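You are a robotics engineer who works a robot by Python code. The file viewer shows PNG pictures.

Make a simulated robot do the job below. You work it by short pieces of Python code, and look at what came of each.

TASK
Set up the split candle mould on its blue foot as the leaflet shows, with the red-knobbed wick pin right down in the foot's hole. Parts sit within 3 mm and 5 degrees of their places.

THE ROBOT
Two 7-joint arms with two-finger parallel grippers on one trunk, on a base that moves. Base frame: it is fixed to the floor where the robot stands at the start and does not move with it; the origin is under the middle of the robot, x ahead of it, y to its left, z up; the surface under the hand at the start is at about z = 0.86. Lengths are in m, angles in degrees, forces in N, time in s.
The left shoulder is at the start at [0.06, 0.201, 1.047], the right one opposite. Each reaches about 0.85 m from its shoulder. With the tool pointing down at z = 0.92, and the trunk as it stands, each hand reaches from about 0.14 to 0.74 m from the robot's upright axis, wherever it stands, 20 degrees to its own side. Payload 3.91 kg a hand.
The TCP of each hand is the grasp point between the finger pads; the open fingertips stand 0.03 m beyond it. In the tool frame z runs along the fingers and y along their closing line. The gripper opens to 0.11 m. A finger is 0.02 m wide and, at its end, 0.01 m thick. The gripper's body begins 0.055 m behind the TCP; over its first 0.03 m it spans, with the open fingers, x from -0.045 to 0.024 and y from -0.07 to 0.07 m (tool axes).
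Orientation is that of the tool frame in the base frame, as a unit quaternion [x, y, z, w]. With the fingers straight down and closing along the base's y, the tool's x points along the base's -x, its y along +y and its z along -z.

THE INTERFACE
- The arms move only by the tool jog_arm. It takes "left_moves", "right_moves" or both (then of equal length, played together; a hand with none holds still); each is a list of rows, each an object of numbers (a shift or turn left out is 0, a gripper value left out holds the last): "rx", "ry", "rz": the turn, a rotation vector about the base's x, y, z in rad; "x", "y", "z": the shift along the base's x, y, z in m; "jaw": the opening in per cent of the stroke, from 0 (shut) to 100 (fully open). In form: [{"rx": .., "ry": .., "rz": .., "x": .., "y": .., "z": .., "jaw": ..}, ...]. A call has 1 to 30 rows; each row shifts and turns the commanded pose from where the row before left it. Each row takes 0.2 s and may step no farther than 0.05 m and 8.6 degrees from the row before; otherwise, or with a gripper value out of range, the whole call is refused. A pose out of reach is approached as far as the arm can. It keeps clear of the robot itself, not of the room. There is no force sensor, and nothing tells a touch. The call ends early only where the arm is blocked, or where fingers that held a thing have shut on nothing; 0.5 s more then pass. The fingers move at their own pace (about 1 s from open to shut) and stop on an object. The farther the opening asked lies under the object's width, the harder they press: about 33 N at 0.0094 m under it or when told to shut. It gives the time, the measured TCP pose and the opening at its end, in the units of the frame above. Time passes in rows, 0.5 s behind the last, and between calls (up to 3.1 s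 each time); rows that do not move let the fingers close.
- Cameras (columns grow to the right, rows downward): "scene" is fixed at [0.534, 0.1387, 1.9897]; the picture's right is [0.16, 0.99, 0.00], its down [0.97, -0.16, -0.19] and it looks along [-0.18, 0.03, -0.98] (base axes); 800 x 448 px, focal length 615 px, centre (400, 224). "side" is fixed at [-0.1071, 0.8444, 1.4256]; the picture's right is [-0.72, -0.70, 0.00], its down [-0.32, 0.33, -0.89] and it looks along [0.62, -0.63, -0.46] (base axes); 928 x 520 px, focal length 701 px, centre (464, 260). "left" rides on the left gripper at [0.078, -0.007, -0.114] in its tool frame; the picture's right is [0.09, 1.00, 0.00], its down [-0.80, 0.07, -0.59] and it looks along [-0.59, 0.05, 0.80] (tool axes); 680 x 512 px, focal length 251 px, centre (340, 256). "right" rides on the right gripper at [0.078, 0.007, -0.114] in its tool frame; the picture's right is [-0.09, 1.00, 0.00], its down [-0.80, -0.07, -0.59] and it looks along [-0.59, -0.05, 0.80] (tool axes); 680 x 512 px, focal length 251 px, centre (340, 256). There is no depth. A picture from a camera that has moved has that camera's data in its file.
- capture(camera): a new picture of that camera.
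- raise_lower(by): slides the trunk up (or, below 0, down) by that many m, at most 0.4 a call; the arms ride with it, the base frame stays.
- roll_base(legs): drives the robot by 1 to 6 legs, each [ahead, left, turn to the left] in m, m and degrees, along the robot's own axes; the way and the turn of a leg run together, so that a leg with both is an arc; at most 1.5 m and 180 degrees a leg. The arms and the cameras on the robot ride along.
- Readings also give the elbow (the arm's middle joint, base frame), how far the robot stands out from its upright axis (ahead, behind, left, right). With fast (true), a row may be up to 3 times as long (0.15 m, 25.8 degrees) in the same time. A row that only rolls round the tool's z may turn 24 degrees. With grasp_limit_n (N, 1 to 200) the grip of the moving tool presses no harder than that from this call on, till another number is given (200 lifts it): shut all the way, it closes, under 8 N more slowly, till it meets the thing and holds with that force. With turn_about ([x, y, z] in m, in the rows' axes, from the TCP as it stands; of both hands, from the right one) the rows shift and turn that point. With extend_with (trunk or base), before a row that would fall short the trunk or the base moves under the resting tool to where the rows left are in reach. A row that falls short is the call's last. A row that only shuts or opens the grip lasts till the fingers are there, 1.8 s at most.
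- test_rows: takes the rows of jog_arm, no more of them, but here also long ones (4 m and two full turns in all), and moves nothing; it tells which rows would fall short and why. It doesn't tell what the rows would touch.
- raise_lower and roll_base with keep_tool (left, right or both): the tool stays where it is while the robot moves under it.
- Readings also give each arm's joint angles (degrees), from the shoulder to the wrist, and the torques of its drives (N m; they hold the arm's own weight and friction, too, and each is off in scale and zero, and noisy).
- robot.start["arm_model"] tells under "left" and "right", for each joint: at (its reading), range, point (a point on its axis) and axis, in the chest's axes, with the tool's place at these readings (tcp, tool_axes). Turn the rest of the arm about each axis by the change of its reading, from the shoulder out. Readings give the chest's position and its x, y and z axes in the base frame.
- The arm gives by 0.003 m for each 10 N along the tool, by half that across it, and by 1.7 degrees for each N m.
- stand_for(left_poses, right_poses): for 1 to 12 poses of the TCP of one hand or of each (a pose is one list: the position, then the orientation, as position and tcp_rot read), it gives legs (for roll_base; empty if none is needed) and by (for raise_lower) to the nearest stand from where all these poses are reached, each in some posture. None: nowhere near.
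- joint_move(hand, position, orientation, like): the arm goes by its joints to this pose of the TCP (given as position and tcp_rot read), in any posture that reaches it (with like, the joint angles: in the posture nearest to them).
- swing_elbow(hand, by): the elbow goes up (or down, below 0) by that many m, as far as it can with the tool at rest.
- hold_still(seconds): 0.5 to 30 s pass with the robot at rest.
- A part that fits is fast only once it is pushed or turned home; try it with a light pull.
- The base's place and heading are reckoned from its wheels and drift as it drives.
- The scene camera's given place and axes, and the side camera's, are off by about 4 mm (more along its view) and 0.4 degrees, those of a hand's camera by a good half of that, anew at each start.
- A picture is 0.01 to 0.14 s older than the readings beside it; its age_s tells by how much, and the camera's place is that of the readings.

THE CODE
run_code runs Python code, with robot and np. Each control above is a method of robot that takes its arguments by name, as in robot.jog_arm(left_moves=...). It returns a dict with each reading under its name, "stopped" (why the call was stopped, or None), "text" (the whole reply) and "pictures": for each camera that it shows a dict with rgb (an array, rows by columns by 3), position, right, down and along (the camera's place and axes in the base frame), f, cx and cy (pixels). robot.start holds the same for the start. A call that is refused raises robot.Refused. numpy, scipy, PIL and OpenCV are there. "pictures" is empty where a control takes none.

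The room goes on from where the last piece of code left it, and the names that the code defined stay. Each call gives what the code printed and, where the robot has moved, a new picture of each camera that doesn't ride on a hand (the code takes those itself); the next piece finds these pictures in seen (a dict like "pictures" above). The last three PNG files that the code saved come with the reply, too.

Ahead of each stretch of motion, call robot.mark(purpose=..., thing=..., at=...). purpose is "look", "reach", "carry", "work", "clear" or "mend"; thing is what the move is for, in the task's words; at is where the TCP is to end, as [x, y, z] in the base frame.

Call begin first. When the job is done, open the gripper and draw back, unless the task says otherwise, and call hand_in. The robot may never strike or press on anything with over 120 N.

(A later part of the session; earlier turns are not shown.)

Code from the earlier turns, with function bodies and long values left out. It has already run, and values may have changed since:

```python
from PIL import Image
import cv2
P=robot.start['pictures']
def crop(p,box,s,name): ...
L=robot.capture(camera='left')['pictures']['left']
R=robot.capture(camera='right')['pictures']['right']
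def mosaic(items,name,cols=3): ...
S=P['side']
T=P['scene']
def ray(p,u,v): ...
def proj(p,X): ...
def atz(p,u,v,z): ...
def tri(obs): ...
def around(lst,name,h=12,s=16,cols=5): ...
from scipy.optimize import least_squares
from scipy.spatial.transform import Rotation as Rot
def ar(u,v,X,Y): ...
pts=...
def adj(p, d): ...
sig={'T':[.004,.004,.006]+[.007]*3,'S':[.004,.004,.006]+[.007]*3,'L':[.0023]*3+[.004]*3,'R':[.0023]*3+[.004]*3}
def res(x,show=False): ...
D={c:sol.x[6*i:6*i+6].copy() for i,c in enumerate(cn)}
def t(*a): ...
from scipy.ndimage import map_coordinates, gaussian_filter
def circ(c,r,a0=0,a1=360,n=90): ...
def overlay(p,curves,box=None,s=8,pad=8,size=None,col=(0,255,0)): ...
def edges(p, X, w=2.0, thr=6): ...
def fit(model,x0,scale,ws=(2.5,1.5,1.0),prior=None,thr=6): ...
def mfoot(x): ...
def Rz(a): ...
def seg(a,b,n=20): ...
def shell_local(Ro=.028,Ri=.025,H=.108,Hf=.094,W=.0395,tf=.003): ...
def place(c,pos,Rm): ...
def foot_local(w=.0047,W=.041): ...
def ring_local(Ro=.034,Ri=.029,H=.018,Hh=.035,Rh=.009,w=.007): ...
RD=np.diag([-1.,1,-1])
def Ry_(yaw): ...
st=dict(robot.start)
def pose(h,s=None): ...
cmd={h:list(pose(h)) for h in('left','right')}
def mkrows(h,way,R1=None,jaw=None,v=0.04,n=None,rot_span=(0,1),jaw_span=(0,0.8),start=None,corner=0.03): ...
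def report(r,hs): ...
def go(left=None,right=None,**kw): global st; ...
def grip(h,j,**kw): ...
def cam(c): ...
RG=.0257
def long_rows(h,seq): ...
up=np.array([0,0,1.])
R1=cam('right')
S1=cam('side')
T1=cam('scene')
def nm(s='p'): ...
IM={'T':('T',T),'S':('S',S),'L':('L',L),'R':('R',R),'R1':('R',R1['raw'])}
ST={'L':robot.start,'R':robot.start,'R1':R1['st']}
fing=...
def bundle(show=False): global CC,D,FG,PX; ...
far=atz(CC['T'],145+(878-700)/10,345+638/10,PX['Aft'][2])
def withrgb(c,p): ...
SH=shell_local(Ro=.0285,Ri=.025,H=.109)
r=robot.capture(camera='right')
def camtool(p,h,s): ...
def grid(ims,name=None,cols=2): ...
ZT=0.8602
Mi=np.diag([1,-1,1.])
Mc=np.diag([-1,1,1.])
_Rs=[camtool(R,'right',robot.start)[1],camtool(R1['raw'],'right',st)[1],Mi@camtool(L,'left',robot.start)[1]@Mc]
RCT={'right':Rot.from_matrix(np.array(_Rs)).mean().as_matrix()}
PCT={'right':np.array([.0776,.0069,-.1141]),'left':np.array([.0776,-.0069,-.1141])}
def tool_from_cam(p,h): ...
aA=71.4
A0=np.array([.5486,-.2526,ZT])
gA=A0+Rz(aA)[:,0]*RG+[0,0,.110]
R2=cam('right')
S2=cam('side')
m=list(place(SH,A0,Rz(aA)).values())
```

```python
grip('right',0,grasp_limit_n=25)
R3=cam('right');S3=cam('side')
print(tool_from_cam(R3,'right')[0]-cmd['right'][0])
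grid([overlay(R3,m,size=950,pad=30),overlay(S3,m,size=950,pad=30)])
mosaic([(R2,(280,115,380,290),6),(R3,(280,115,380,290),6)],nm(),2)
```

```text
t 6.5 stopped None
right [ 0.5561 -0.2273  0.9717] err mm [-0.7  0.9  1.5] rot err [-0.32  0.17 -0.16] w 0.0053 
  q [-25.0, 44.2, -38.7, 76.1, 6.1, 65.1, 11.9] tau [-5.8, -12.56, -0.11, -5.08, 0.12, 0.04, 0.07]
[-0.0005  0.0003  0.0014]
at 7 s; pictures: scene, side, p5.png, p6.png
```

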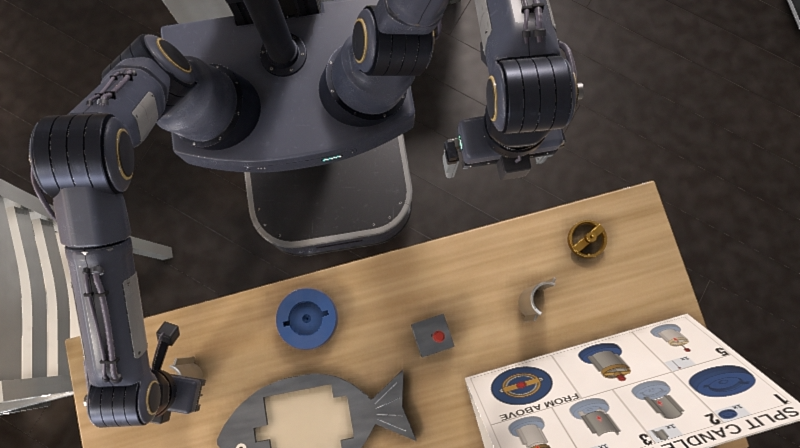

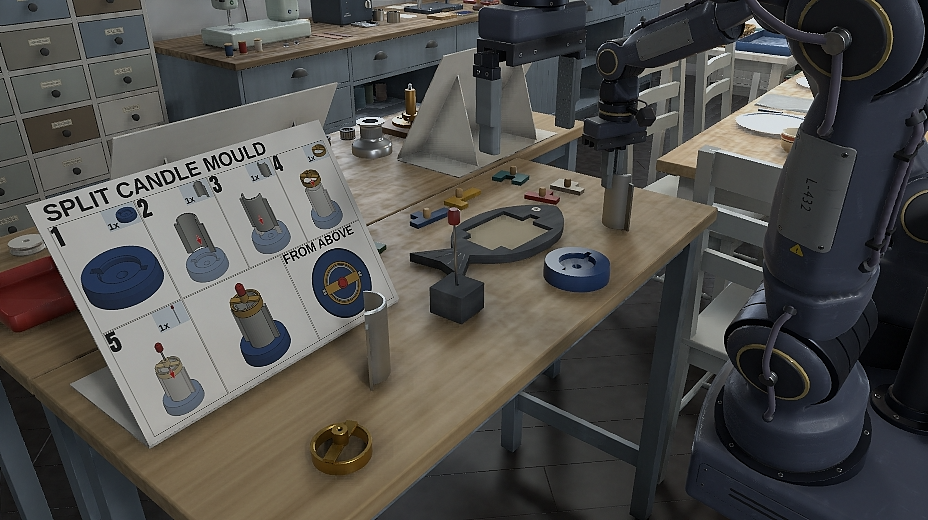

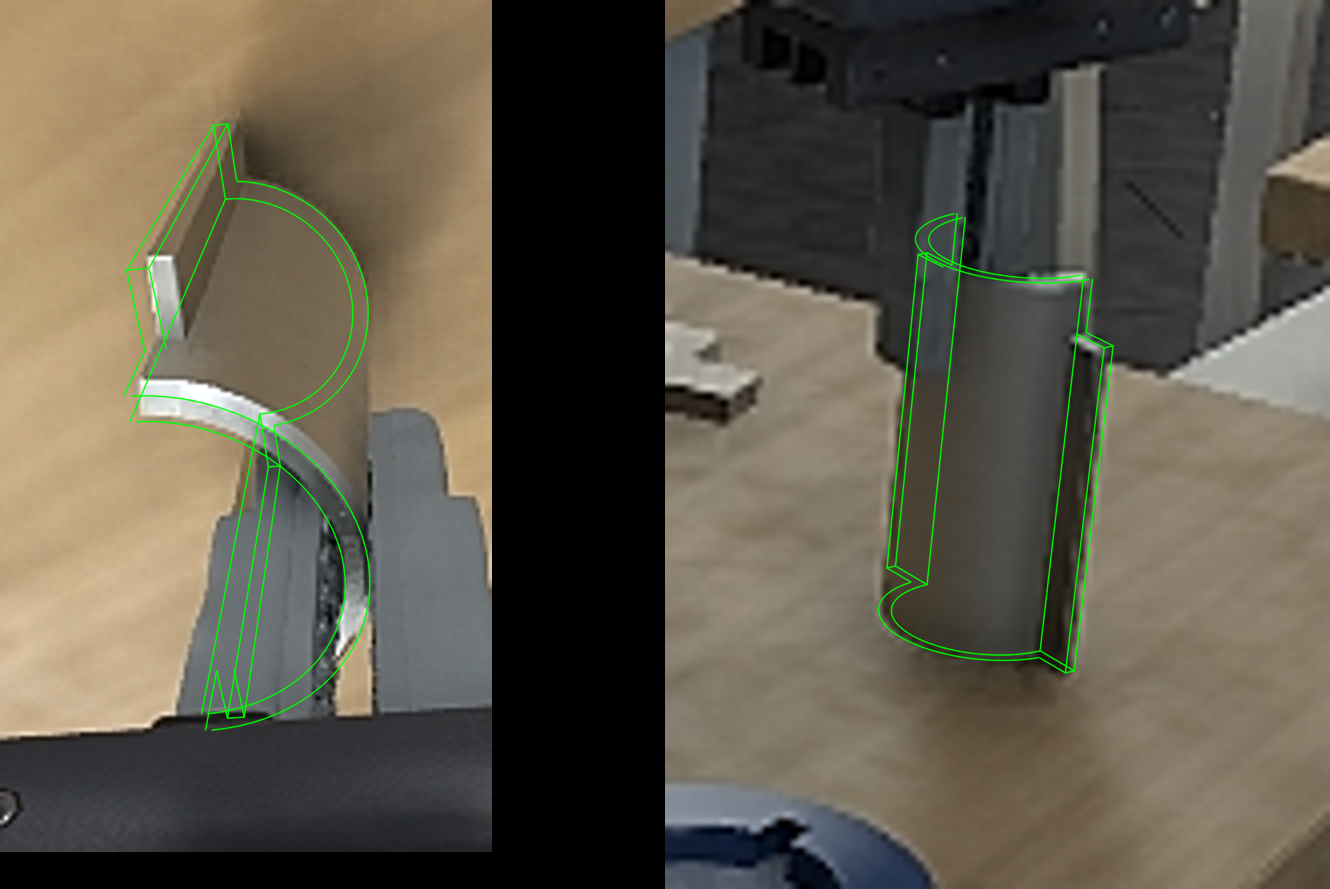

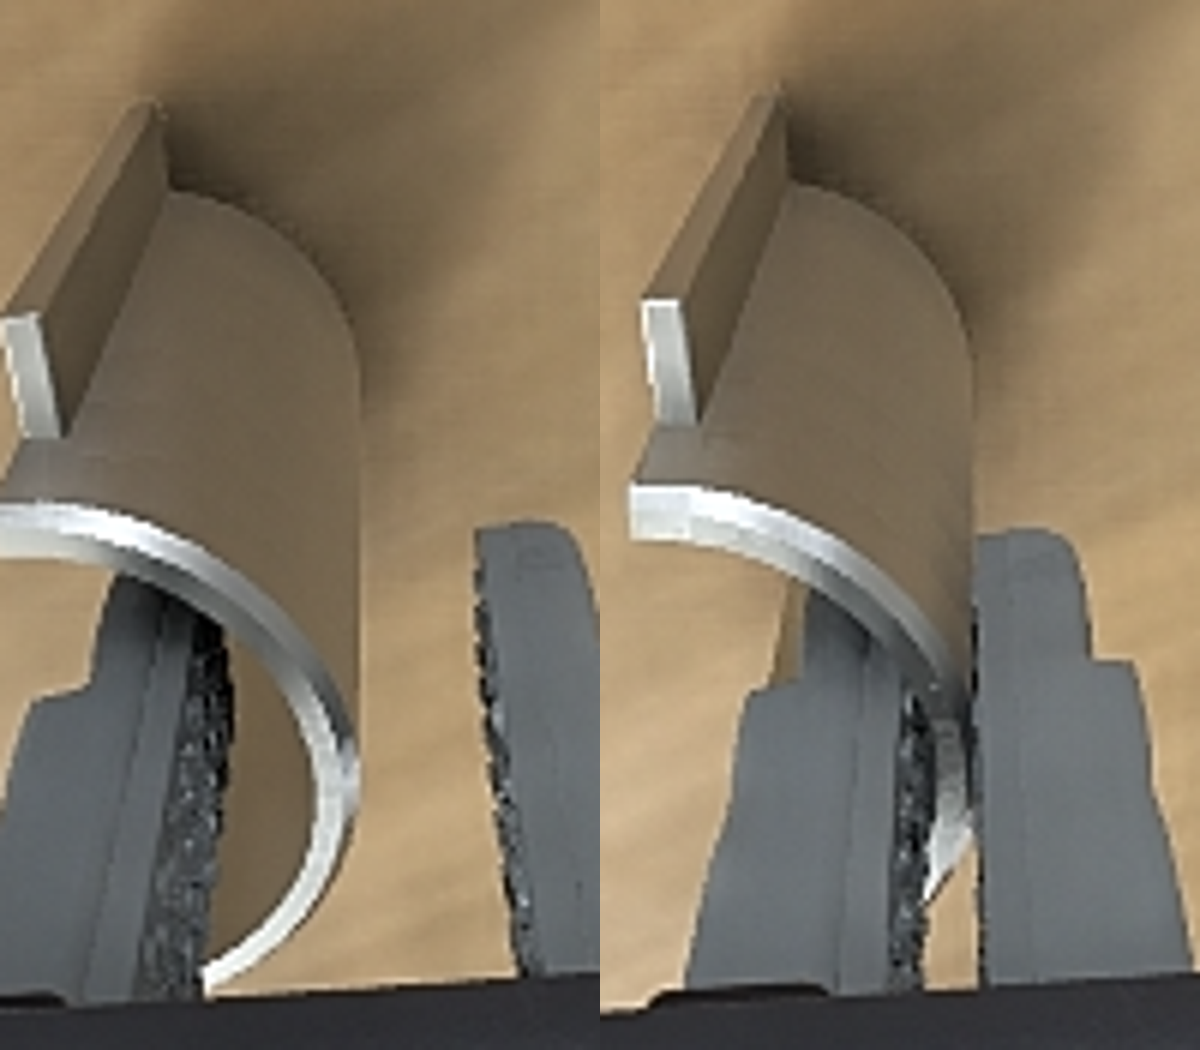

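```python
def silh(p,pos,Rm,r,z0,z1,side,n=20):
    c=Rm.T@(p['position']-pos);d=np.hypot(c[0],c[1]);a=np.arctan2(c[1],c[0])+side*np.arccos(r/d)
    return seg([r*np.cos(a),r*np.sin(a),z0],[r*np.cos(a),r*np.sin(a),z1],n)@Rm.T+pos
GEO=dict(Ro=.0283,Ri=.0248,H=.109,Hf=.094,W=.0397,tf=.0034,g=0.)
def shell_hand_curves(p,pos,Rm,s=1,free=False,G=None):
    G=G or GEO;Ro,Ri,H,Hf,W,tf,g=[G[k] for k in 'Ro Ri H Hf W tf g'.split()]
    yj=np.sqrt(Ro**2-tf**2)
    c=[seg([g,s*W,.003],[g,s*W,Hf-.003],25),seg([tf,s*W,.02],[tf,s*W,Hf-.003],20),seg([tf,s*yj,.005],[tf,s*yj,Hf-.003],20),
       circ([0,0,0],Ro,s*20,s*78,25),seg([tf,s*(Ro+.002),0],[tf,s*(W-.002),0],6),
       seg([g+.0008,s*W,Hf],[tf-.0008,s*W,Hf],4),seg([g+.0008,s*Ro,Hf],[tf-.0008,s*Ro,Hf],4),
       seg([g,s*(Ro+.001),Hf],[g,s*(W-.001),Hf],8),seg([tf,s*(Ro+.001),Hf],[tf,s*(W-.001),Hf],8),
       seg([g,s*Ro,Hf+.002],[g,s*Ro,H-.004],6),circ([0,0,H],Ri,s*(-55 if free else 35),s*86,40 if free else 20)]
    if free: c.append(seg([g,-s*Ri,.004],[g,-s*Ri,.09],10) if free==2 else c[0])
    return [x@Rm.T+pos for x in c]+[silh(p,pos,Rm,Ro,.003,.10 if free else .06,-s)]
keys='Ro Ri H Hf W tf g'.split();g0=np.array([GEO[k] for k in keys])
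def m2(x):
    G=dict(zip(keys,x[3:]));return [(R2,c) for c in shell_hand_curves(R2,np.r_[x[:2],ZT-.0008],Rz(x[2]*1000),1,True,G)]
x,e,n=fit(m2,np.r_[A0[:2],aA/1000,g0],1e-3,ws=(1.5,1.2,1,1),prior=lambda x:(x[3:]-g0)/.001*.3)
print(x,e,n,x[2]*1000);GEO2=dict(zip(keys,x[3:]));print(GEO2)
im2=overlay(R2,[c for p,c in m2(x)],size=1100)
def PR(x): return x[:3],Rot.from_rotvec([x[3],x[4],0]).as_matrix()@Rz(np.degrees(x[5]))
def m3(x): return [(R3,c) for c in shell_hand_curves(R3,*PR(x),1,False,GEO2)]
x30=np.r_[A0+[-.0012,.0006,.0005],0,0,np.radians(aA-3)]
x3,e,n=fit(m3,x30,1e-3,ws=(2.5,2,1.5,1,1),prior=lambda x:np.r_[(x[2]-x30[2])/.001,x[3:5]/.01]*.3)
print(x3[:3],np.degrees(x3[3:]),e,n)
grid([im2,overlay(R3,[c for p,c in m3(x3)],size=1100)])
```

```text
[ 0.5495 -0.2536  0.0711  0.029   0.0249  0.1083  0.0928  0.0398  0.0041
  0.0003] 0.19303476212334847 215 71.0665761938121
{'Ro': np.float64(0.02895983754685741), 'Ri': np.float64(0.024863893287379608), 'H': np.float64(0.10825755810176983), 'Hf': np.float64(0.09281652477246186), 'W': np.float64(0.03979283698192341), 'tf': np.float64(0.004129058637614615), 'g': np.float64(0.0003470756406063149)}
[ 0.5478 -0.2529  0.8609] [-0.3409 -0.0872 68.1383] 0.20033887267492867 165
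at 7 s; pictures: p7.png
```

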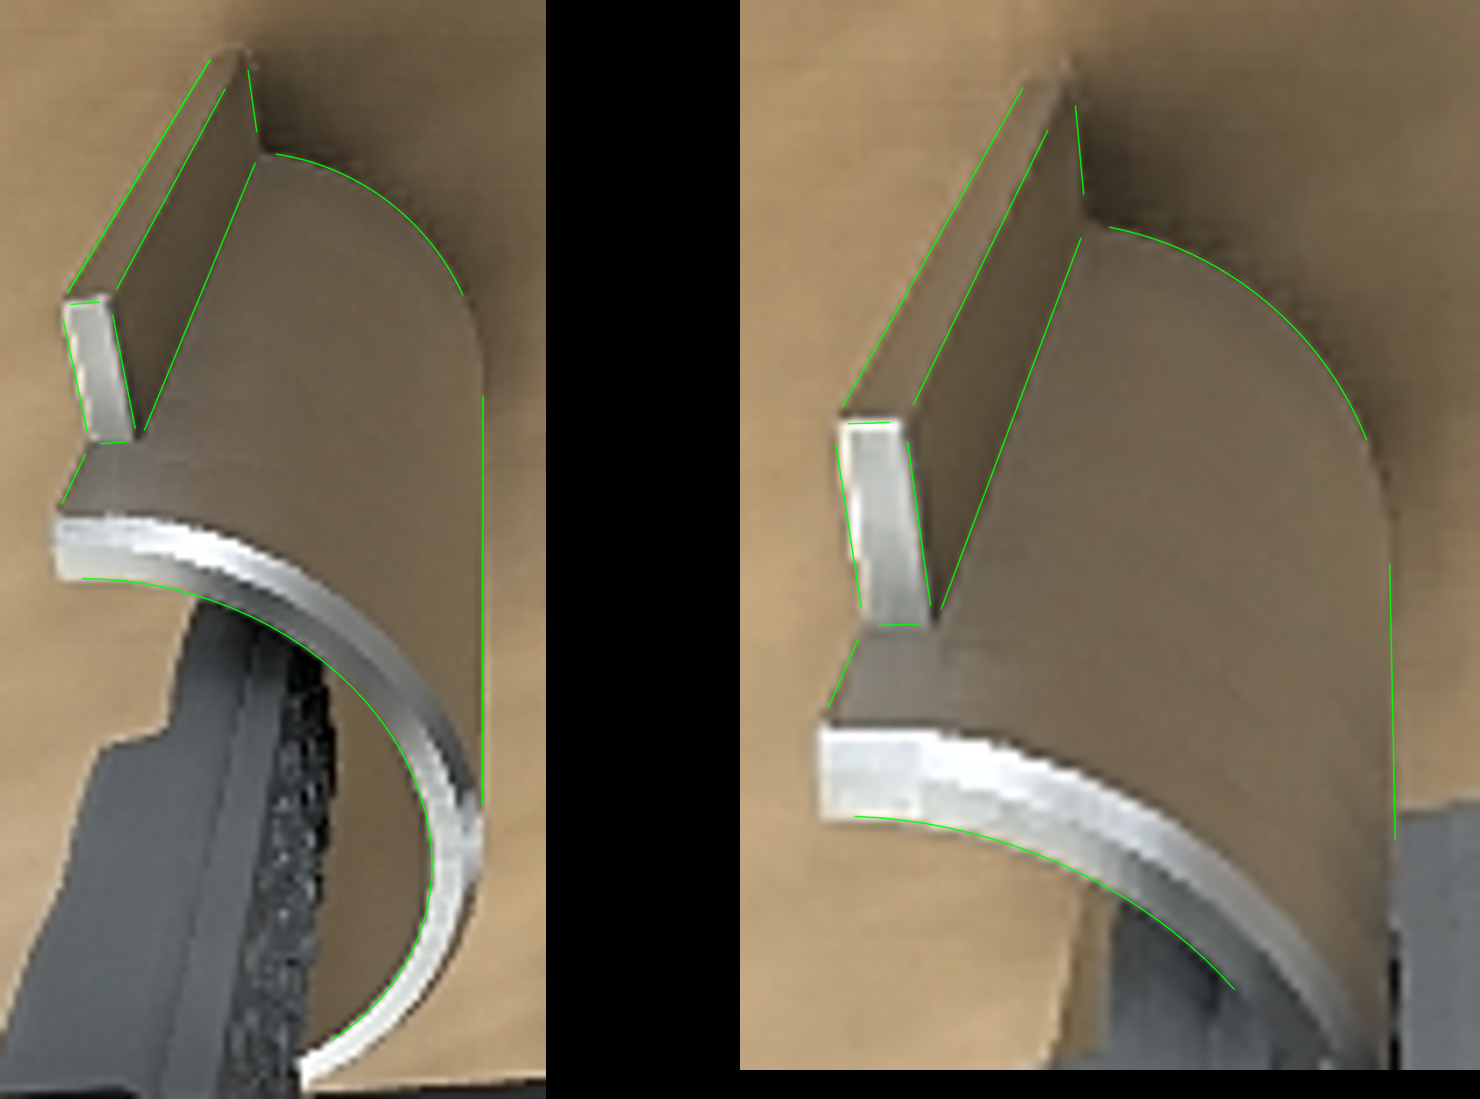

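```python
def foot_curves(p,c,a,ro=.0535,ri=.0306,w=.0048,W=.0412,hh=.010):
    Rm=Rz(a);o=[circ(c,ro),circ(c,ri,a-75,a+75,35),circ(c,ri,a+105,a+255,35),circ(c-hh*up,.008,n=24)]
    for s in(1,-1):
        for x in(seg([w,s*.033,0],[w,s*(W-.0015),0],8),seg([-w,s*.033,0],[-w,s*(W-.0015),0],8),seg([-w+.0015,s*W,0],[w-.0015,s*W,0],6)): o.append(x@Rm.T+c)
    return o
def mf(x): return [(CC[k],c) for k in('T','S','L','R','R1') for c in foot_curves(CC[k],x[:3],x[3]*1000,*x[4:])]
xf,e,n=fit(mf,[.4781,-.025,.887,.0052,.0535,.0306,.0048,.0412,.01],1e-3,ws=(1.5,1.2,1));print(np.round(xf*1000,2),e,n)
Ft=xf[:3].copy();aF=xf[3]*1000;FGEO=xf[4:].copy()
def inhand(p,h,pos,Rm):
    tp,Rt=tool_from_cam(p,h);return Rt.T@(pos-tp),Rt.T@Rm
def tcp_for(ih,pos,Rm):
    Rt=Rm@ih[1].T;return pos-Rt@ih[0],Rt
ihA=inhand(R3,'right',*PR(x3));print(ihA)
ex=Rz(aF)[:,0];ey=Rz(aF)[:,1]
tp,Rt=tcp_for(ihA,Ft-.002*ex+.008*up,Rz(aF));print(tp,Rot.from_matrix(Rt@RD).as_euler('xyz',degrees=True))
robot.mark(purpose='carry',thing='first mould half',at=(tp-.018*up+.002*ex).tolist())
c=cmd['right'][0]
go(right=mkrows('right',[[c[0],c[1],tp[2]+.02],tp+.02*up,tp],Rt,rot_span=(.1,.92)))
R4=cam('right');S4=cam('side');T4=cam('scene');L4=cam('left')
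print(tool_from_cam(R4,'right')[0]-cmd['right'][0])
def held(p,h,ih):
    tp,Rt=tool_from_cam(p,h);return tp+Rt@ih[0],Rt@ih[1]
SH=shell_local(.029,.025,.1083,.093,.0398,.004)
m=list(place(SH,*held(R4,'right',ihA)).values())+foot_curves(None,Ft,aF,*FGEO)
grid([overlay(p,m,size=950) for p in(R4,S4,L4,T4)])
crop(R4,(230,90,410,290),6,nm())
```

```text
[478.28 -24.9  887.25   5.55  52.93  30.73   4.5   40.95   9.98] 0.25355336279376184 1049
(array([ 0.    , -0.0256,  0.1109]), array([[-0.0527,  0.9986,  0.0026],
       [ 0.9986,  0.0527, -0.0013],
       [-0.0014,  0.0025, -1.    ]]))
[ 0.5018 -0.0215  1.0061] [ -0.0736   0.1487 -81.4325]
t 10.1 stopped None
right [ 0.4995 -0.0214  1.0064] err mm [-2.3  0.1  0.3] rot err [-0.07  0.15  0.35] w 0.0055 
  q [-55.9, 51.9, -50.9, 78.9, 19.7, 70.2, 89.7] tau [-4.52, -14.32, -1.96, -5.7, -0.05, -0.07, 0.04]
[-0.0014  0.0007 -0.0001]
at 10 s; pictures: scene, side, p8.png, p9.png
```

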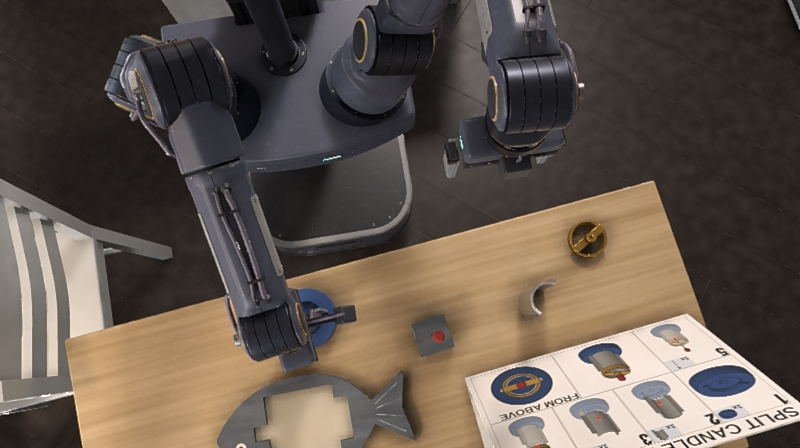

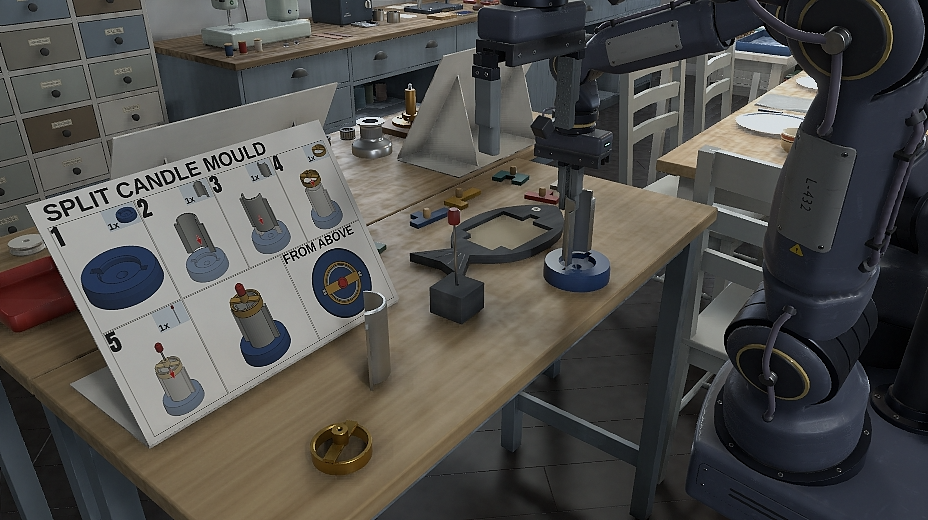

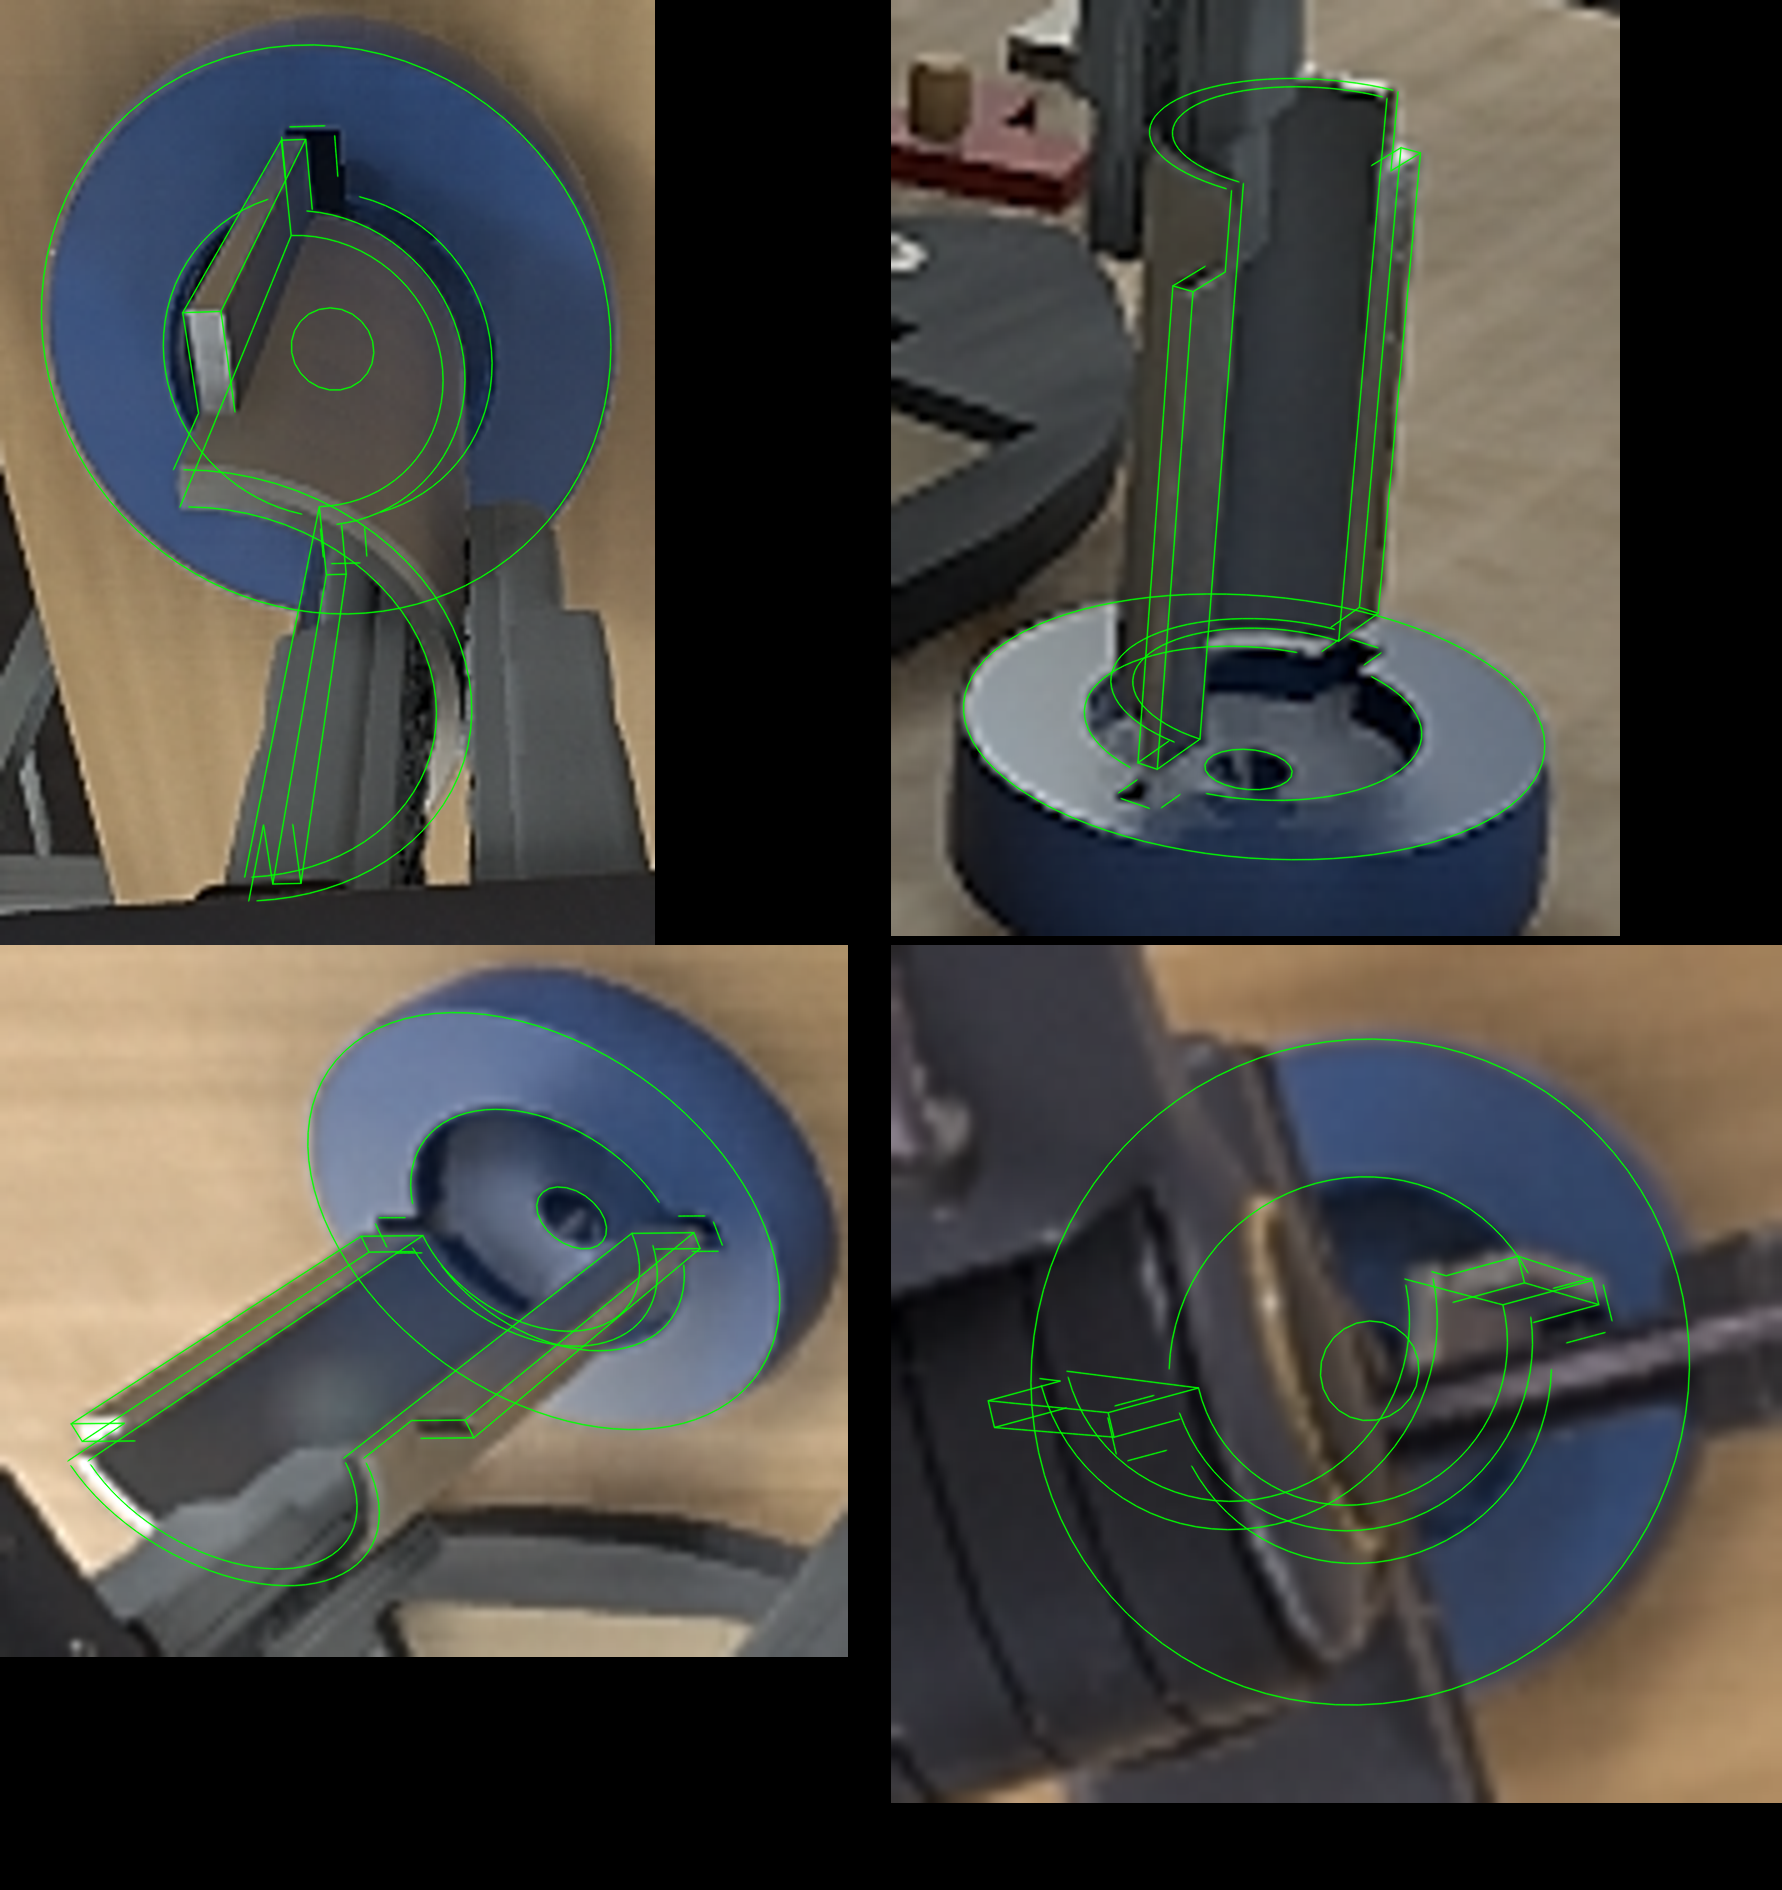

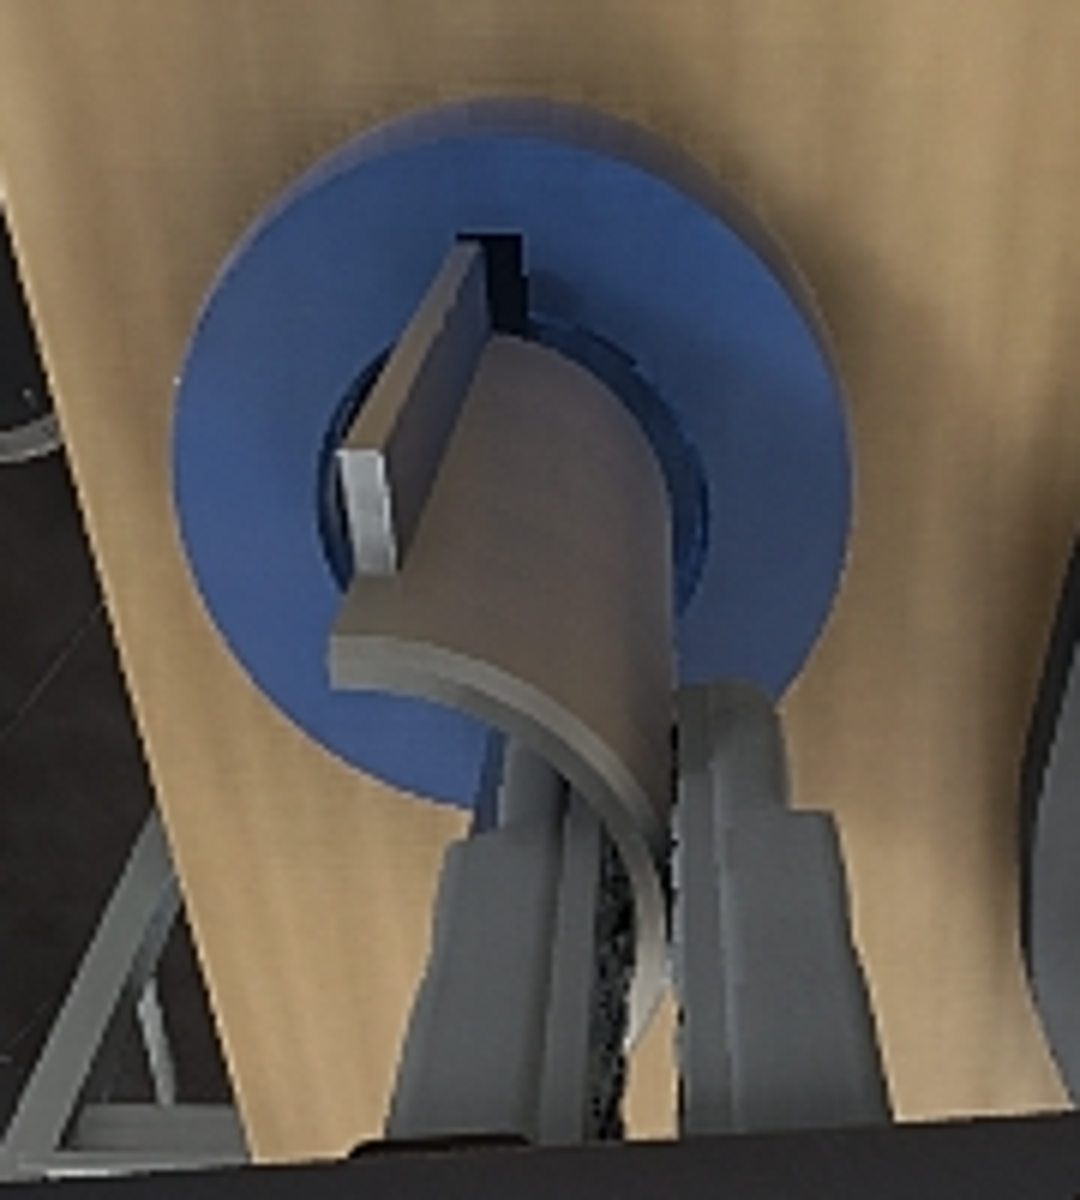

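```python
G=dict(Ro=.029,Ri=.0249,H=.1083,Hf=.093,W=.0398,tf=.0041,g=.0003)
def occ_shell(pos,Rm,m=0.):
    def f(X):
        Y=(X-pos)@Rm;r=np.hypot(Y[...,0],Y[...,1]);x,y,z=Y[...,0],np.abs(Y[...,1]),Y[...,2]
        return ((x>G['g']-m)&(z>-m))&(((r<G['Ro']+m)&(r>G['Ri']-m)&(z<G['H']+m))|((x<G['tf']+m)&(y>G['Ri'])&(y<G['W']+m)&(z<G['Hf']+m)))
    return f
def occ_foot(c):
    def f(X):
        Y=X-c;r=np.hypot(Y[...,0],Y[...,1]);return (r<.0525)&(((Y[...,2]<-.0003)&(r>.031))|(Y[...,2]<-.0105))&(Y[...,2]>-.027)
    return f
def occ_hand(tp,Rt,w):
    def f(X):
        Y=(X-tp)@Rt;x,y,z=Y[...,0],np.abs(Y[...,1]),Y[...,2]
        return ((np.abs(x)<.012)&(y>w/2-.001)&(y<w/2+np.where(z>.004,.012,.019))&(z<.032)&(z>-.06))|((z<-.053)&(z>-.1)&(x>-.047)&(x<.026)&(y<.072))
    return f
def visible(p,X,occs,d0=.0015):
    d=p['position']-X;Ln=np.linalg.norm(d,axis=1);d=d/Ln[:,None];s=np.arange(d0,min(.3,Ln.min()-.02),.0007)
    Q=X[:,None]+d[:,None]*s[None,:,None];o=np.zeros(len(X),bool)
    for f in occs: o|=f(Q).any(1)
    o=o|np.r_[o[1:],False]|np.r_[False,o[:-1]]
    return ~o
def shell_curves(p,pos,Rm):
    Ro,Ri,H,Hf,W,tf,g=[G[k] for k in keys];yj=np.sqrt(Ro**2-tf**2)
    c=[circ([0,0,0],Ro,-78,78,40),circ([0,0,0],Ri,-85,85,30),circ([0,0,H],Ri,-86,86,40)]
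    hi=np.linalg.norm(p['position']-pos)/p['f']<.0013
    cl=Rm.T@(p['position']-pos)
    for s in(1,-1):
        endvis=s*cl[1]>W; 
        if hi or (endvis!=(cl[0]<g)): c.append(seg([g,s*W,.003],[g,s*W,Hf-.003],25))
        if hi or (endvis!=(cl[0]>tf)): c.append(seg([tf,s*W,.003],[tf,s*W,Hf-.003],25))
        c.append(seg([g,s*Ri,.003],[g,s*Ri,H-.003],20))
        if hi: c+=[seg([tf,s*yj,.005],[tf,s*yj,Hf-.003],20),seg([tf,s*(Ro+.002),0],[tf,s*(W-.002),0],6),seg([g+.0008,s*W,0],[tf-.0008,s*W,0],4),
          seg([g+.0008,s*W,Hf],[tf-.0008,s*W,Hf],4),seg([g+.0008,s*Ro,Hf],[tf-.0008,s*Ro,Hf],4),seg([g,s*(Ro+.001),Hf],[g,s*(W-.001),Hf],8),seg([tf,s*(Ro+.001),Hf],[tf,s*(W-.001),Hf],8),seg([g,s*Ro,Hf+.002],[g,s*Ro,H-.004],6)]
    o=[x@Rm.T+pos for x in c]
    for s in(1,-1):
        q=silh(p,pos,Rm,Ro,.003,H-.005,s,25)
        if ((q[0]-pos)@Rm)[0]>.008: o.append(q)
    return o
def fit2(model,occf,x0,prior,ws=(2,1.5,1,1),thr=6,scale=1e-3):
    x=np.array(x0,float)
    for w in ws:
        oc=occf(x);E=[]
        for p,X in model(x):
            e,n,ok=edges(p,X,w,thr);E.append((e,n,ok&visible(p,X,oc)))
        def r(x): return np.concatenate([(((proj(p,X)-e)*n).sum(1))[ok] for (p,X),(e,n,ok) in zip(model(x),E)])
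        def rr(x):
            v=r(x);v=np.sign(v)*.3*np.sqrt(np.log1p((v/.3)**2));return np.r_[v,prior(x)]
        so=least_squares(rr,x,x_scale=scale);x=so.x
    sd=np.sqrt(np.diag(np.linalg.inv(so.jac.T@so.jac)))*.6
    print('rms',np.sqrt(np.mean(r(x)**2)).round(3),len(r(x)))
    return x,sd,[(p,X[ok]) for (p,X),(e,n,ok) in zip(model(x),E)]
def prep(p):
    if '_f' not in p: p['_f']=[gaussian_filter(p['rgb'][...,k].astype(float),0.5) for k in range(3)]
    return p
def dots(used,size=950,pad=8):
    by={}
    for p,X in used:
        if len(X): by.setdefault(id(p['rgb']),[p,[]])[1].append(X)
    ims=[]
    for p,Xs in by.values():
        uv=proj(p,np.vstack(Xs));lo=np.floor(uv.min(0)-pad).astype(int);hi=np.ceil(uv.max(0)+pad).astype(int);s=max(1,int(size/max(hi-lo)))
        im=Image.fromarray(p['rgb']).crop((*lo,*hi));im=np.array(im.resize((im.width*s,im.height*s),Image.BICUBIC))
        for q in (uv-lo)*s-.5: cv2.circle(im,(int(round(q[0])),int(round(q[1]))),1,(0,255,0),-1)
        ims.append(Image.fromarray(im))
    return ims
def rel(pos,Rm,a=None):
    a=aF if a is None else a
    return np.round(Rz(aF).T@(pos-Ft)*1e3,2),np.round(np.degrees(Rz(aF).T@Rot.from_matrix(Rm@Rz(a).T).as_rotvec()),2)
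for p in(R4,S4,L4): prep(p)
def m4(x):
    cs=[adj(R4,x[6:12]),adj(L4,x[12:18]),S4]
    return [(p,c) for p in cs for c in foot_curves(p,Ft,aF,*FGEO)+shell_curves(p,*PR(x))]
hp,hR=held(R4,'right',ihA)
x0=np.r_[hp+[-.0005,0,0],0,0,np.radians(aF),np.zeros(12)]
cs_=np.array([.0008]*3+[.002]*3)
x4,sd,used=fit2(m4,lambda x:[occ_shell(*PR(x),-.0002),occ_foot(Ft),occ_hand(*tool_from_cam(R4,'right'),.0055)],x0,lambda x:.6*x[6:]/np.tile(cs_,2))
print(rel(*PR(x4)),sd[:3]*1e3,np.degrees(sd[3:6]),x4[6:]);grid(dots(used),cols=3)
```

```text
rms 0.241 895
(array([-4.24,  1.1 ,  7.82]), array([0.02, 0.2 , 0.43])) [0.1101 0.1648 0.2951] [0.1257 0.1022 0.1434] [-0.0004 -0.0002 -0.0007  0.0001 -0.0016 -0.0013 -0.0001  0.0001  0.
 -0.0005 -0.0006 -0.0002]
at 10 s; pictures: p10.png
```

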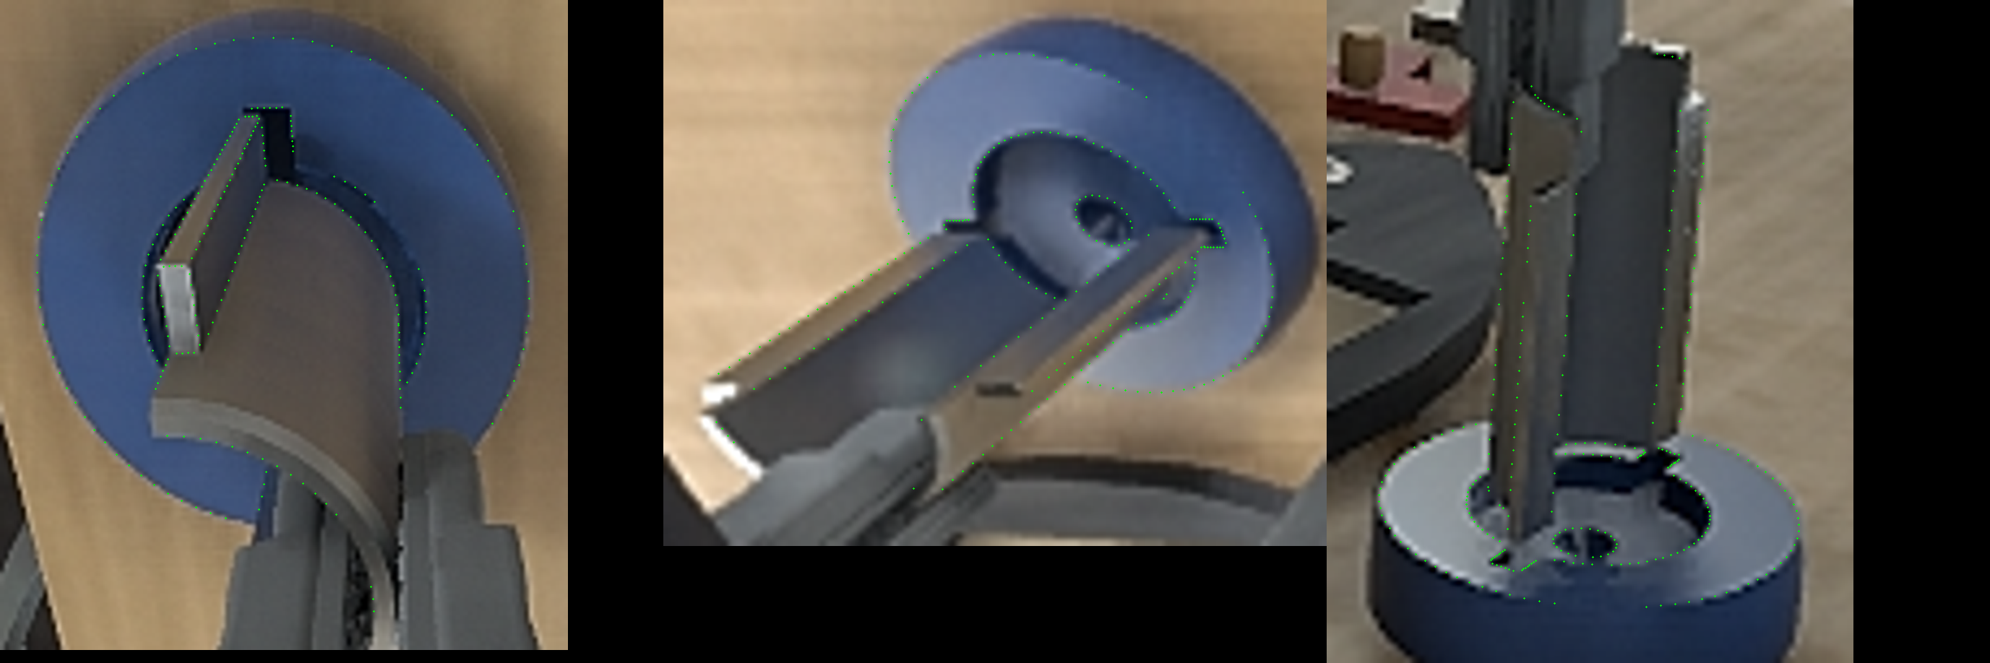

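```python
def nudge(h,d,drot=(0,0,0),about=None,n=2,via=None):
    # shift d (mm, foot axes) of the point 'about', with a turn in degrees
    p0,R0=cmd[h];dR=Rot.from_rotvec(Rz(aF)@np.radians(drot)).as_matrix();about=p0 if about is None else about
    p1=about+dR@(p0-about)
    way=([p1+Rz(aF)@np.array(via)/1e3] if via is not None else [])+[p1+Rz(aF)@np.array(d)/1e3]
    return go(**{h:mkrows(h,way,dR@R0,n=n,corner=.002)})
def measA(guess):
    global Rn,Sn,Ln
    Rn,Sn,Ln=[prep(cam(c)) for c in('right','side','left')]
    def mm(x): return [(p,c) for p in [adj(Rn,x[6:12]),adj(Ln,x[12:18]),Sn] for c in foot_curves(p,Ft,aF,*FGEO)+shell_curves(p,*PR(x))]
    hp,hR=held(Rn,'right',ihA);print('by hand',rel(hp,hR))
    x,sd,used=fit2(mm,lambda x:[occ_shell(*PR(x),-.0002),occ_foot(Ft),occ_hand(*tool_from_cam(Rn,'right'),st['right_width'])],np.r_[hp,0,0,np.radians(aF),np.zeros(12)],lambda x:.6*x[6:]/np.tile(cs_,2))
    print(rel(*PR(x)),x[6:]);grid(dots(used),cols=3);return x
nudge('right',[2.6,-1.1,-6.3],(0,0,-.4),x4[:3])
x5=measA(None)
```

```text
t 10.8 stopped None
right [ 0.5033 -0.0211  1.0018] err mm [-1.2  1.5  2. ] rot err [-0.23  0.14  0.18] w 0.0055 
  q [-55.0, 52.6, -50.6, 78.6, 20.1, 69.7, 89.7] tau [-4.6, -14.73, -1.69, -5.29, 0.0, -0.1, 0.01]
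by hand (array([ 0.52, -0.67,  2.79]), array([-0.15,  0.22, -0.2 ]))
rms 0.264 866
(array([-0.21, -0.94,  1.65]), array([0.01, 0.27, 0.01])) [-0.0004  0.0001  0.     -0.0003 -0.0008 -0.0005 -0.0001  0.0001 -0.
 -0.0004 -0.0005 -0.0002]
at 11 s; pictures: scene, side, p11.png
```

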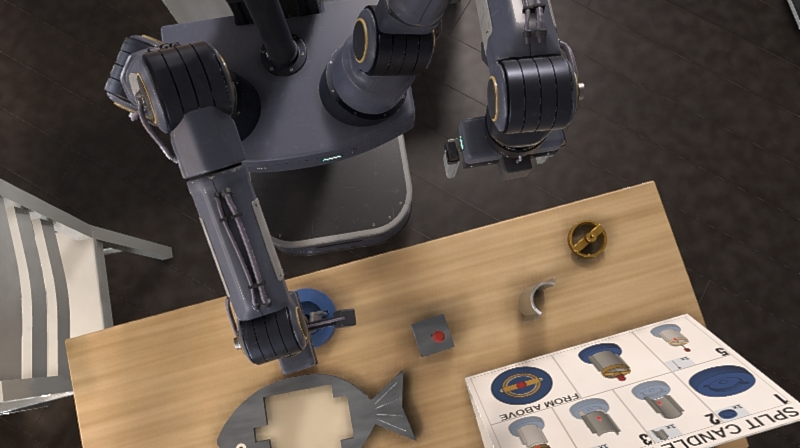

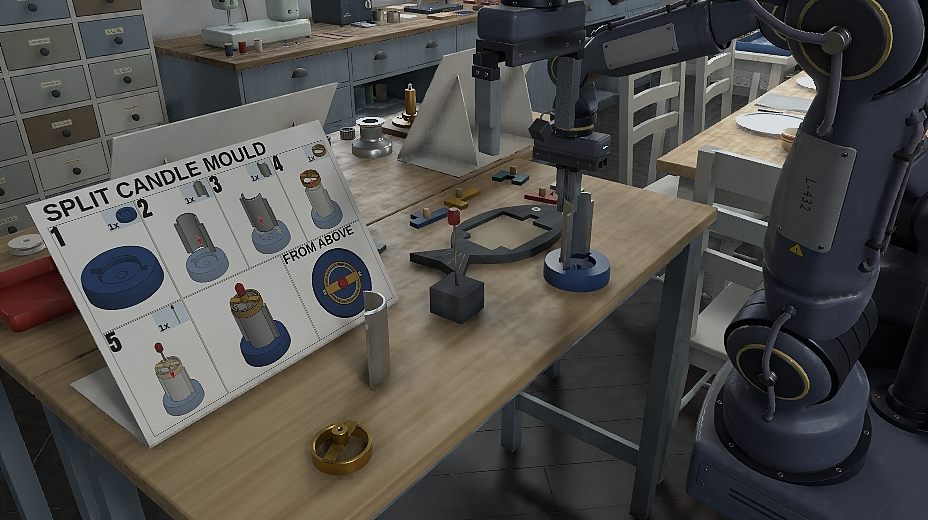

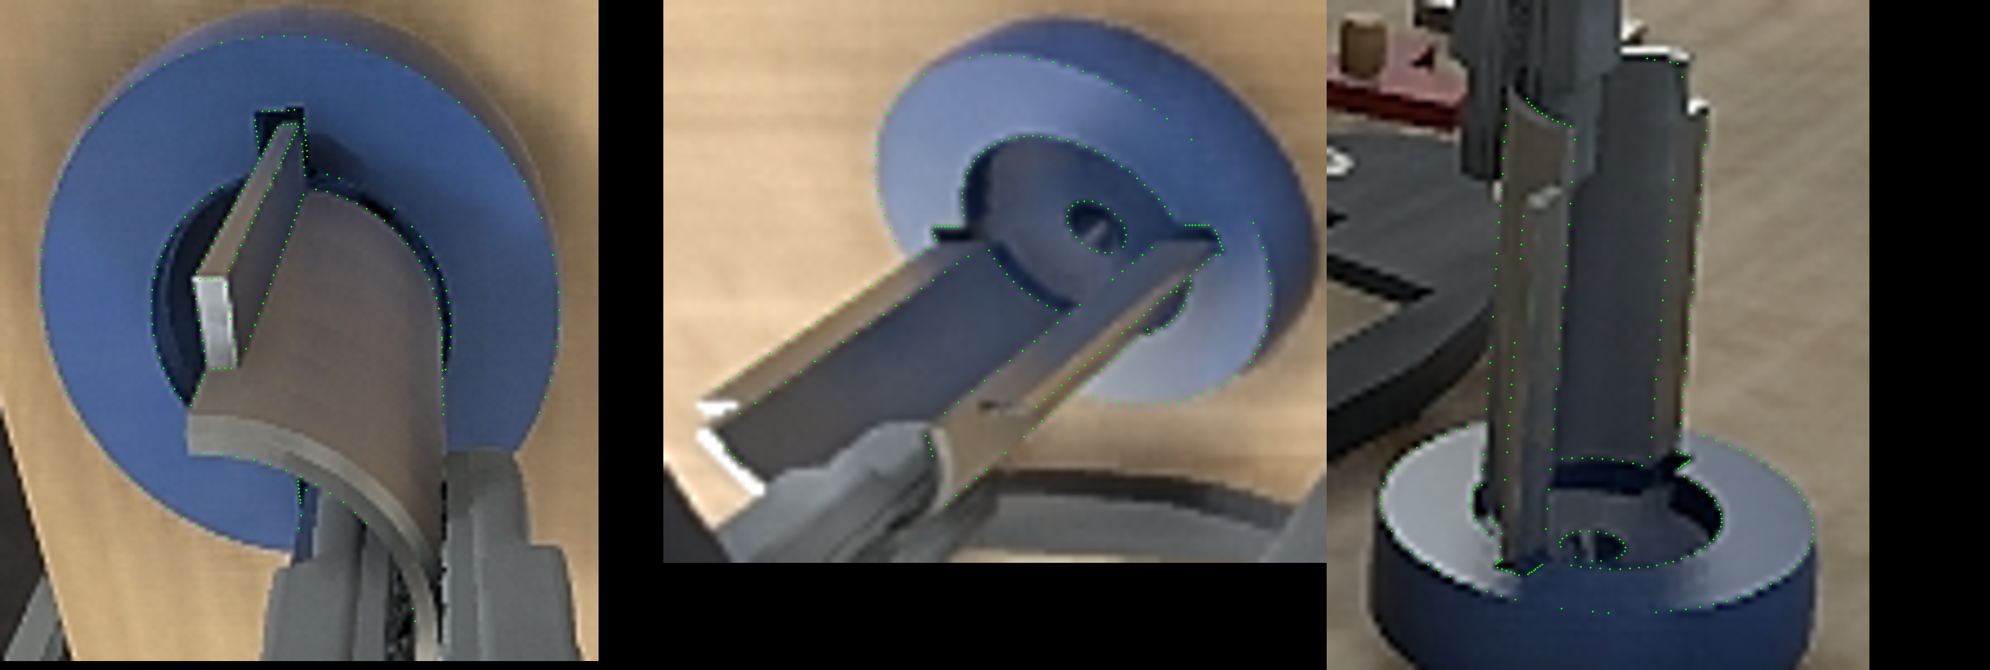

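```python
def steps(h,ds,drot=(0,0,0),about=None):
    # rows given as shifts in mm along the foot's axes; the turn goes into the first row
    p0,R0=cmd[h];rv=Rz(aF)@np.radians(drot);dR=Rot.from_rotvec(rv).as_matrix();about=p0 if about is None else about
    rows=[];p=p0.copy()
    for i,d in enumerate(ds):
        d=Rz(aF)@np.array(d,float)/1e3
        if i==0: d=d+about+dR@(p0-about)-p0
        p=p+d;rows.append(dict(zip('x y z rx ry rz'.split(),map(float,[*d,*(rv if i==0 else [0,0,0])]))))
    return go(**{h:(rows,[p,dR@R0])})
steps('right',[[-.7,.7,-.7],[0,0,-2],[0,0,-3],[0,0,-3]])
x5=measA(None)
```

```text
t 12.0 stopped None
right [ 0.5036 -0.023   0.9915] err mm [-0.1 -1.   0.4] rot err [-0.23  0.14  0.18] w 0.0055 
  q [-54.9, 53.1, -50.3, 79.5, 20.4, 68.3, 89.6] tau [-4.45, -13.87, -1.79, -5.53, 0.02, -0.1, 0.11]
by hand (array([-0.24, -0.25, -6.23]), array([-0.16,  0.14, -0.13]))
rms 0.273 838
(array([-1.38, -0.79, -6.96]), array([-0.11,  0.25,  0.  ])) [-0.0006  0.0003 -0.0001 -0.0009 -0.0012 -0.0009 -0.0002  0.0001 -0.
 -0.0003 -0.0006 -0.0004]
at 12 s; pictures: scene, side, p12.png
```

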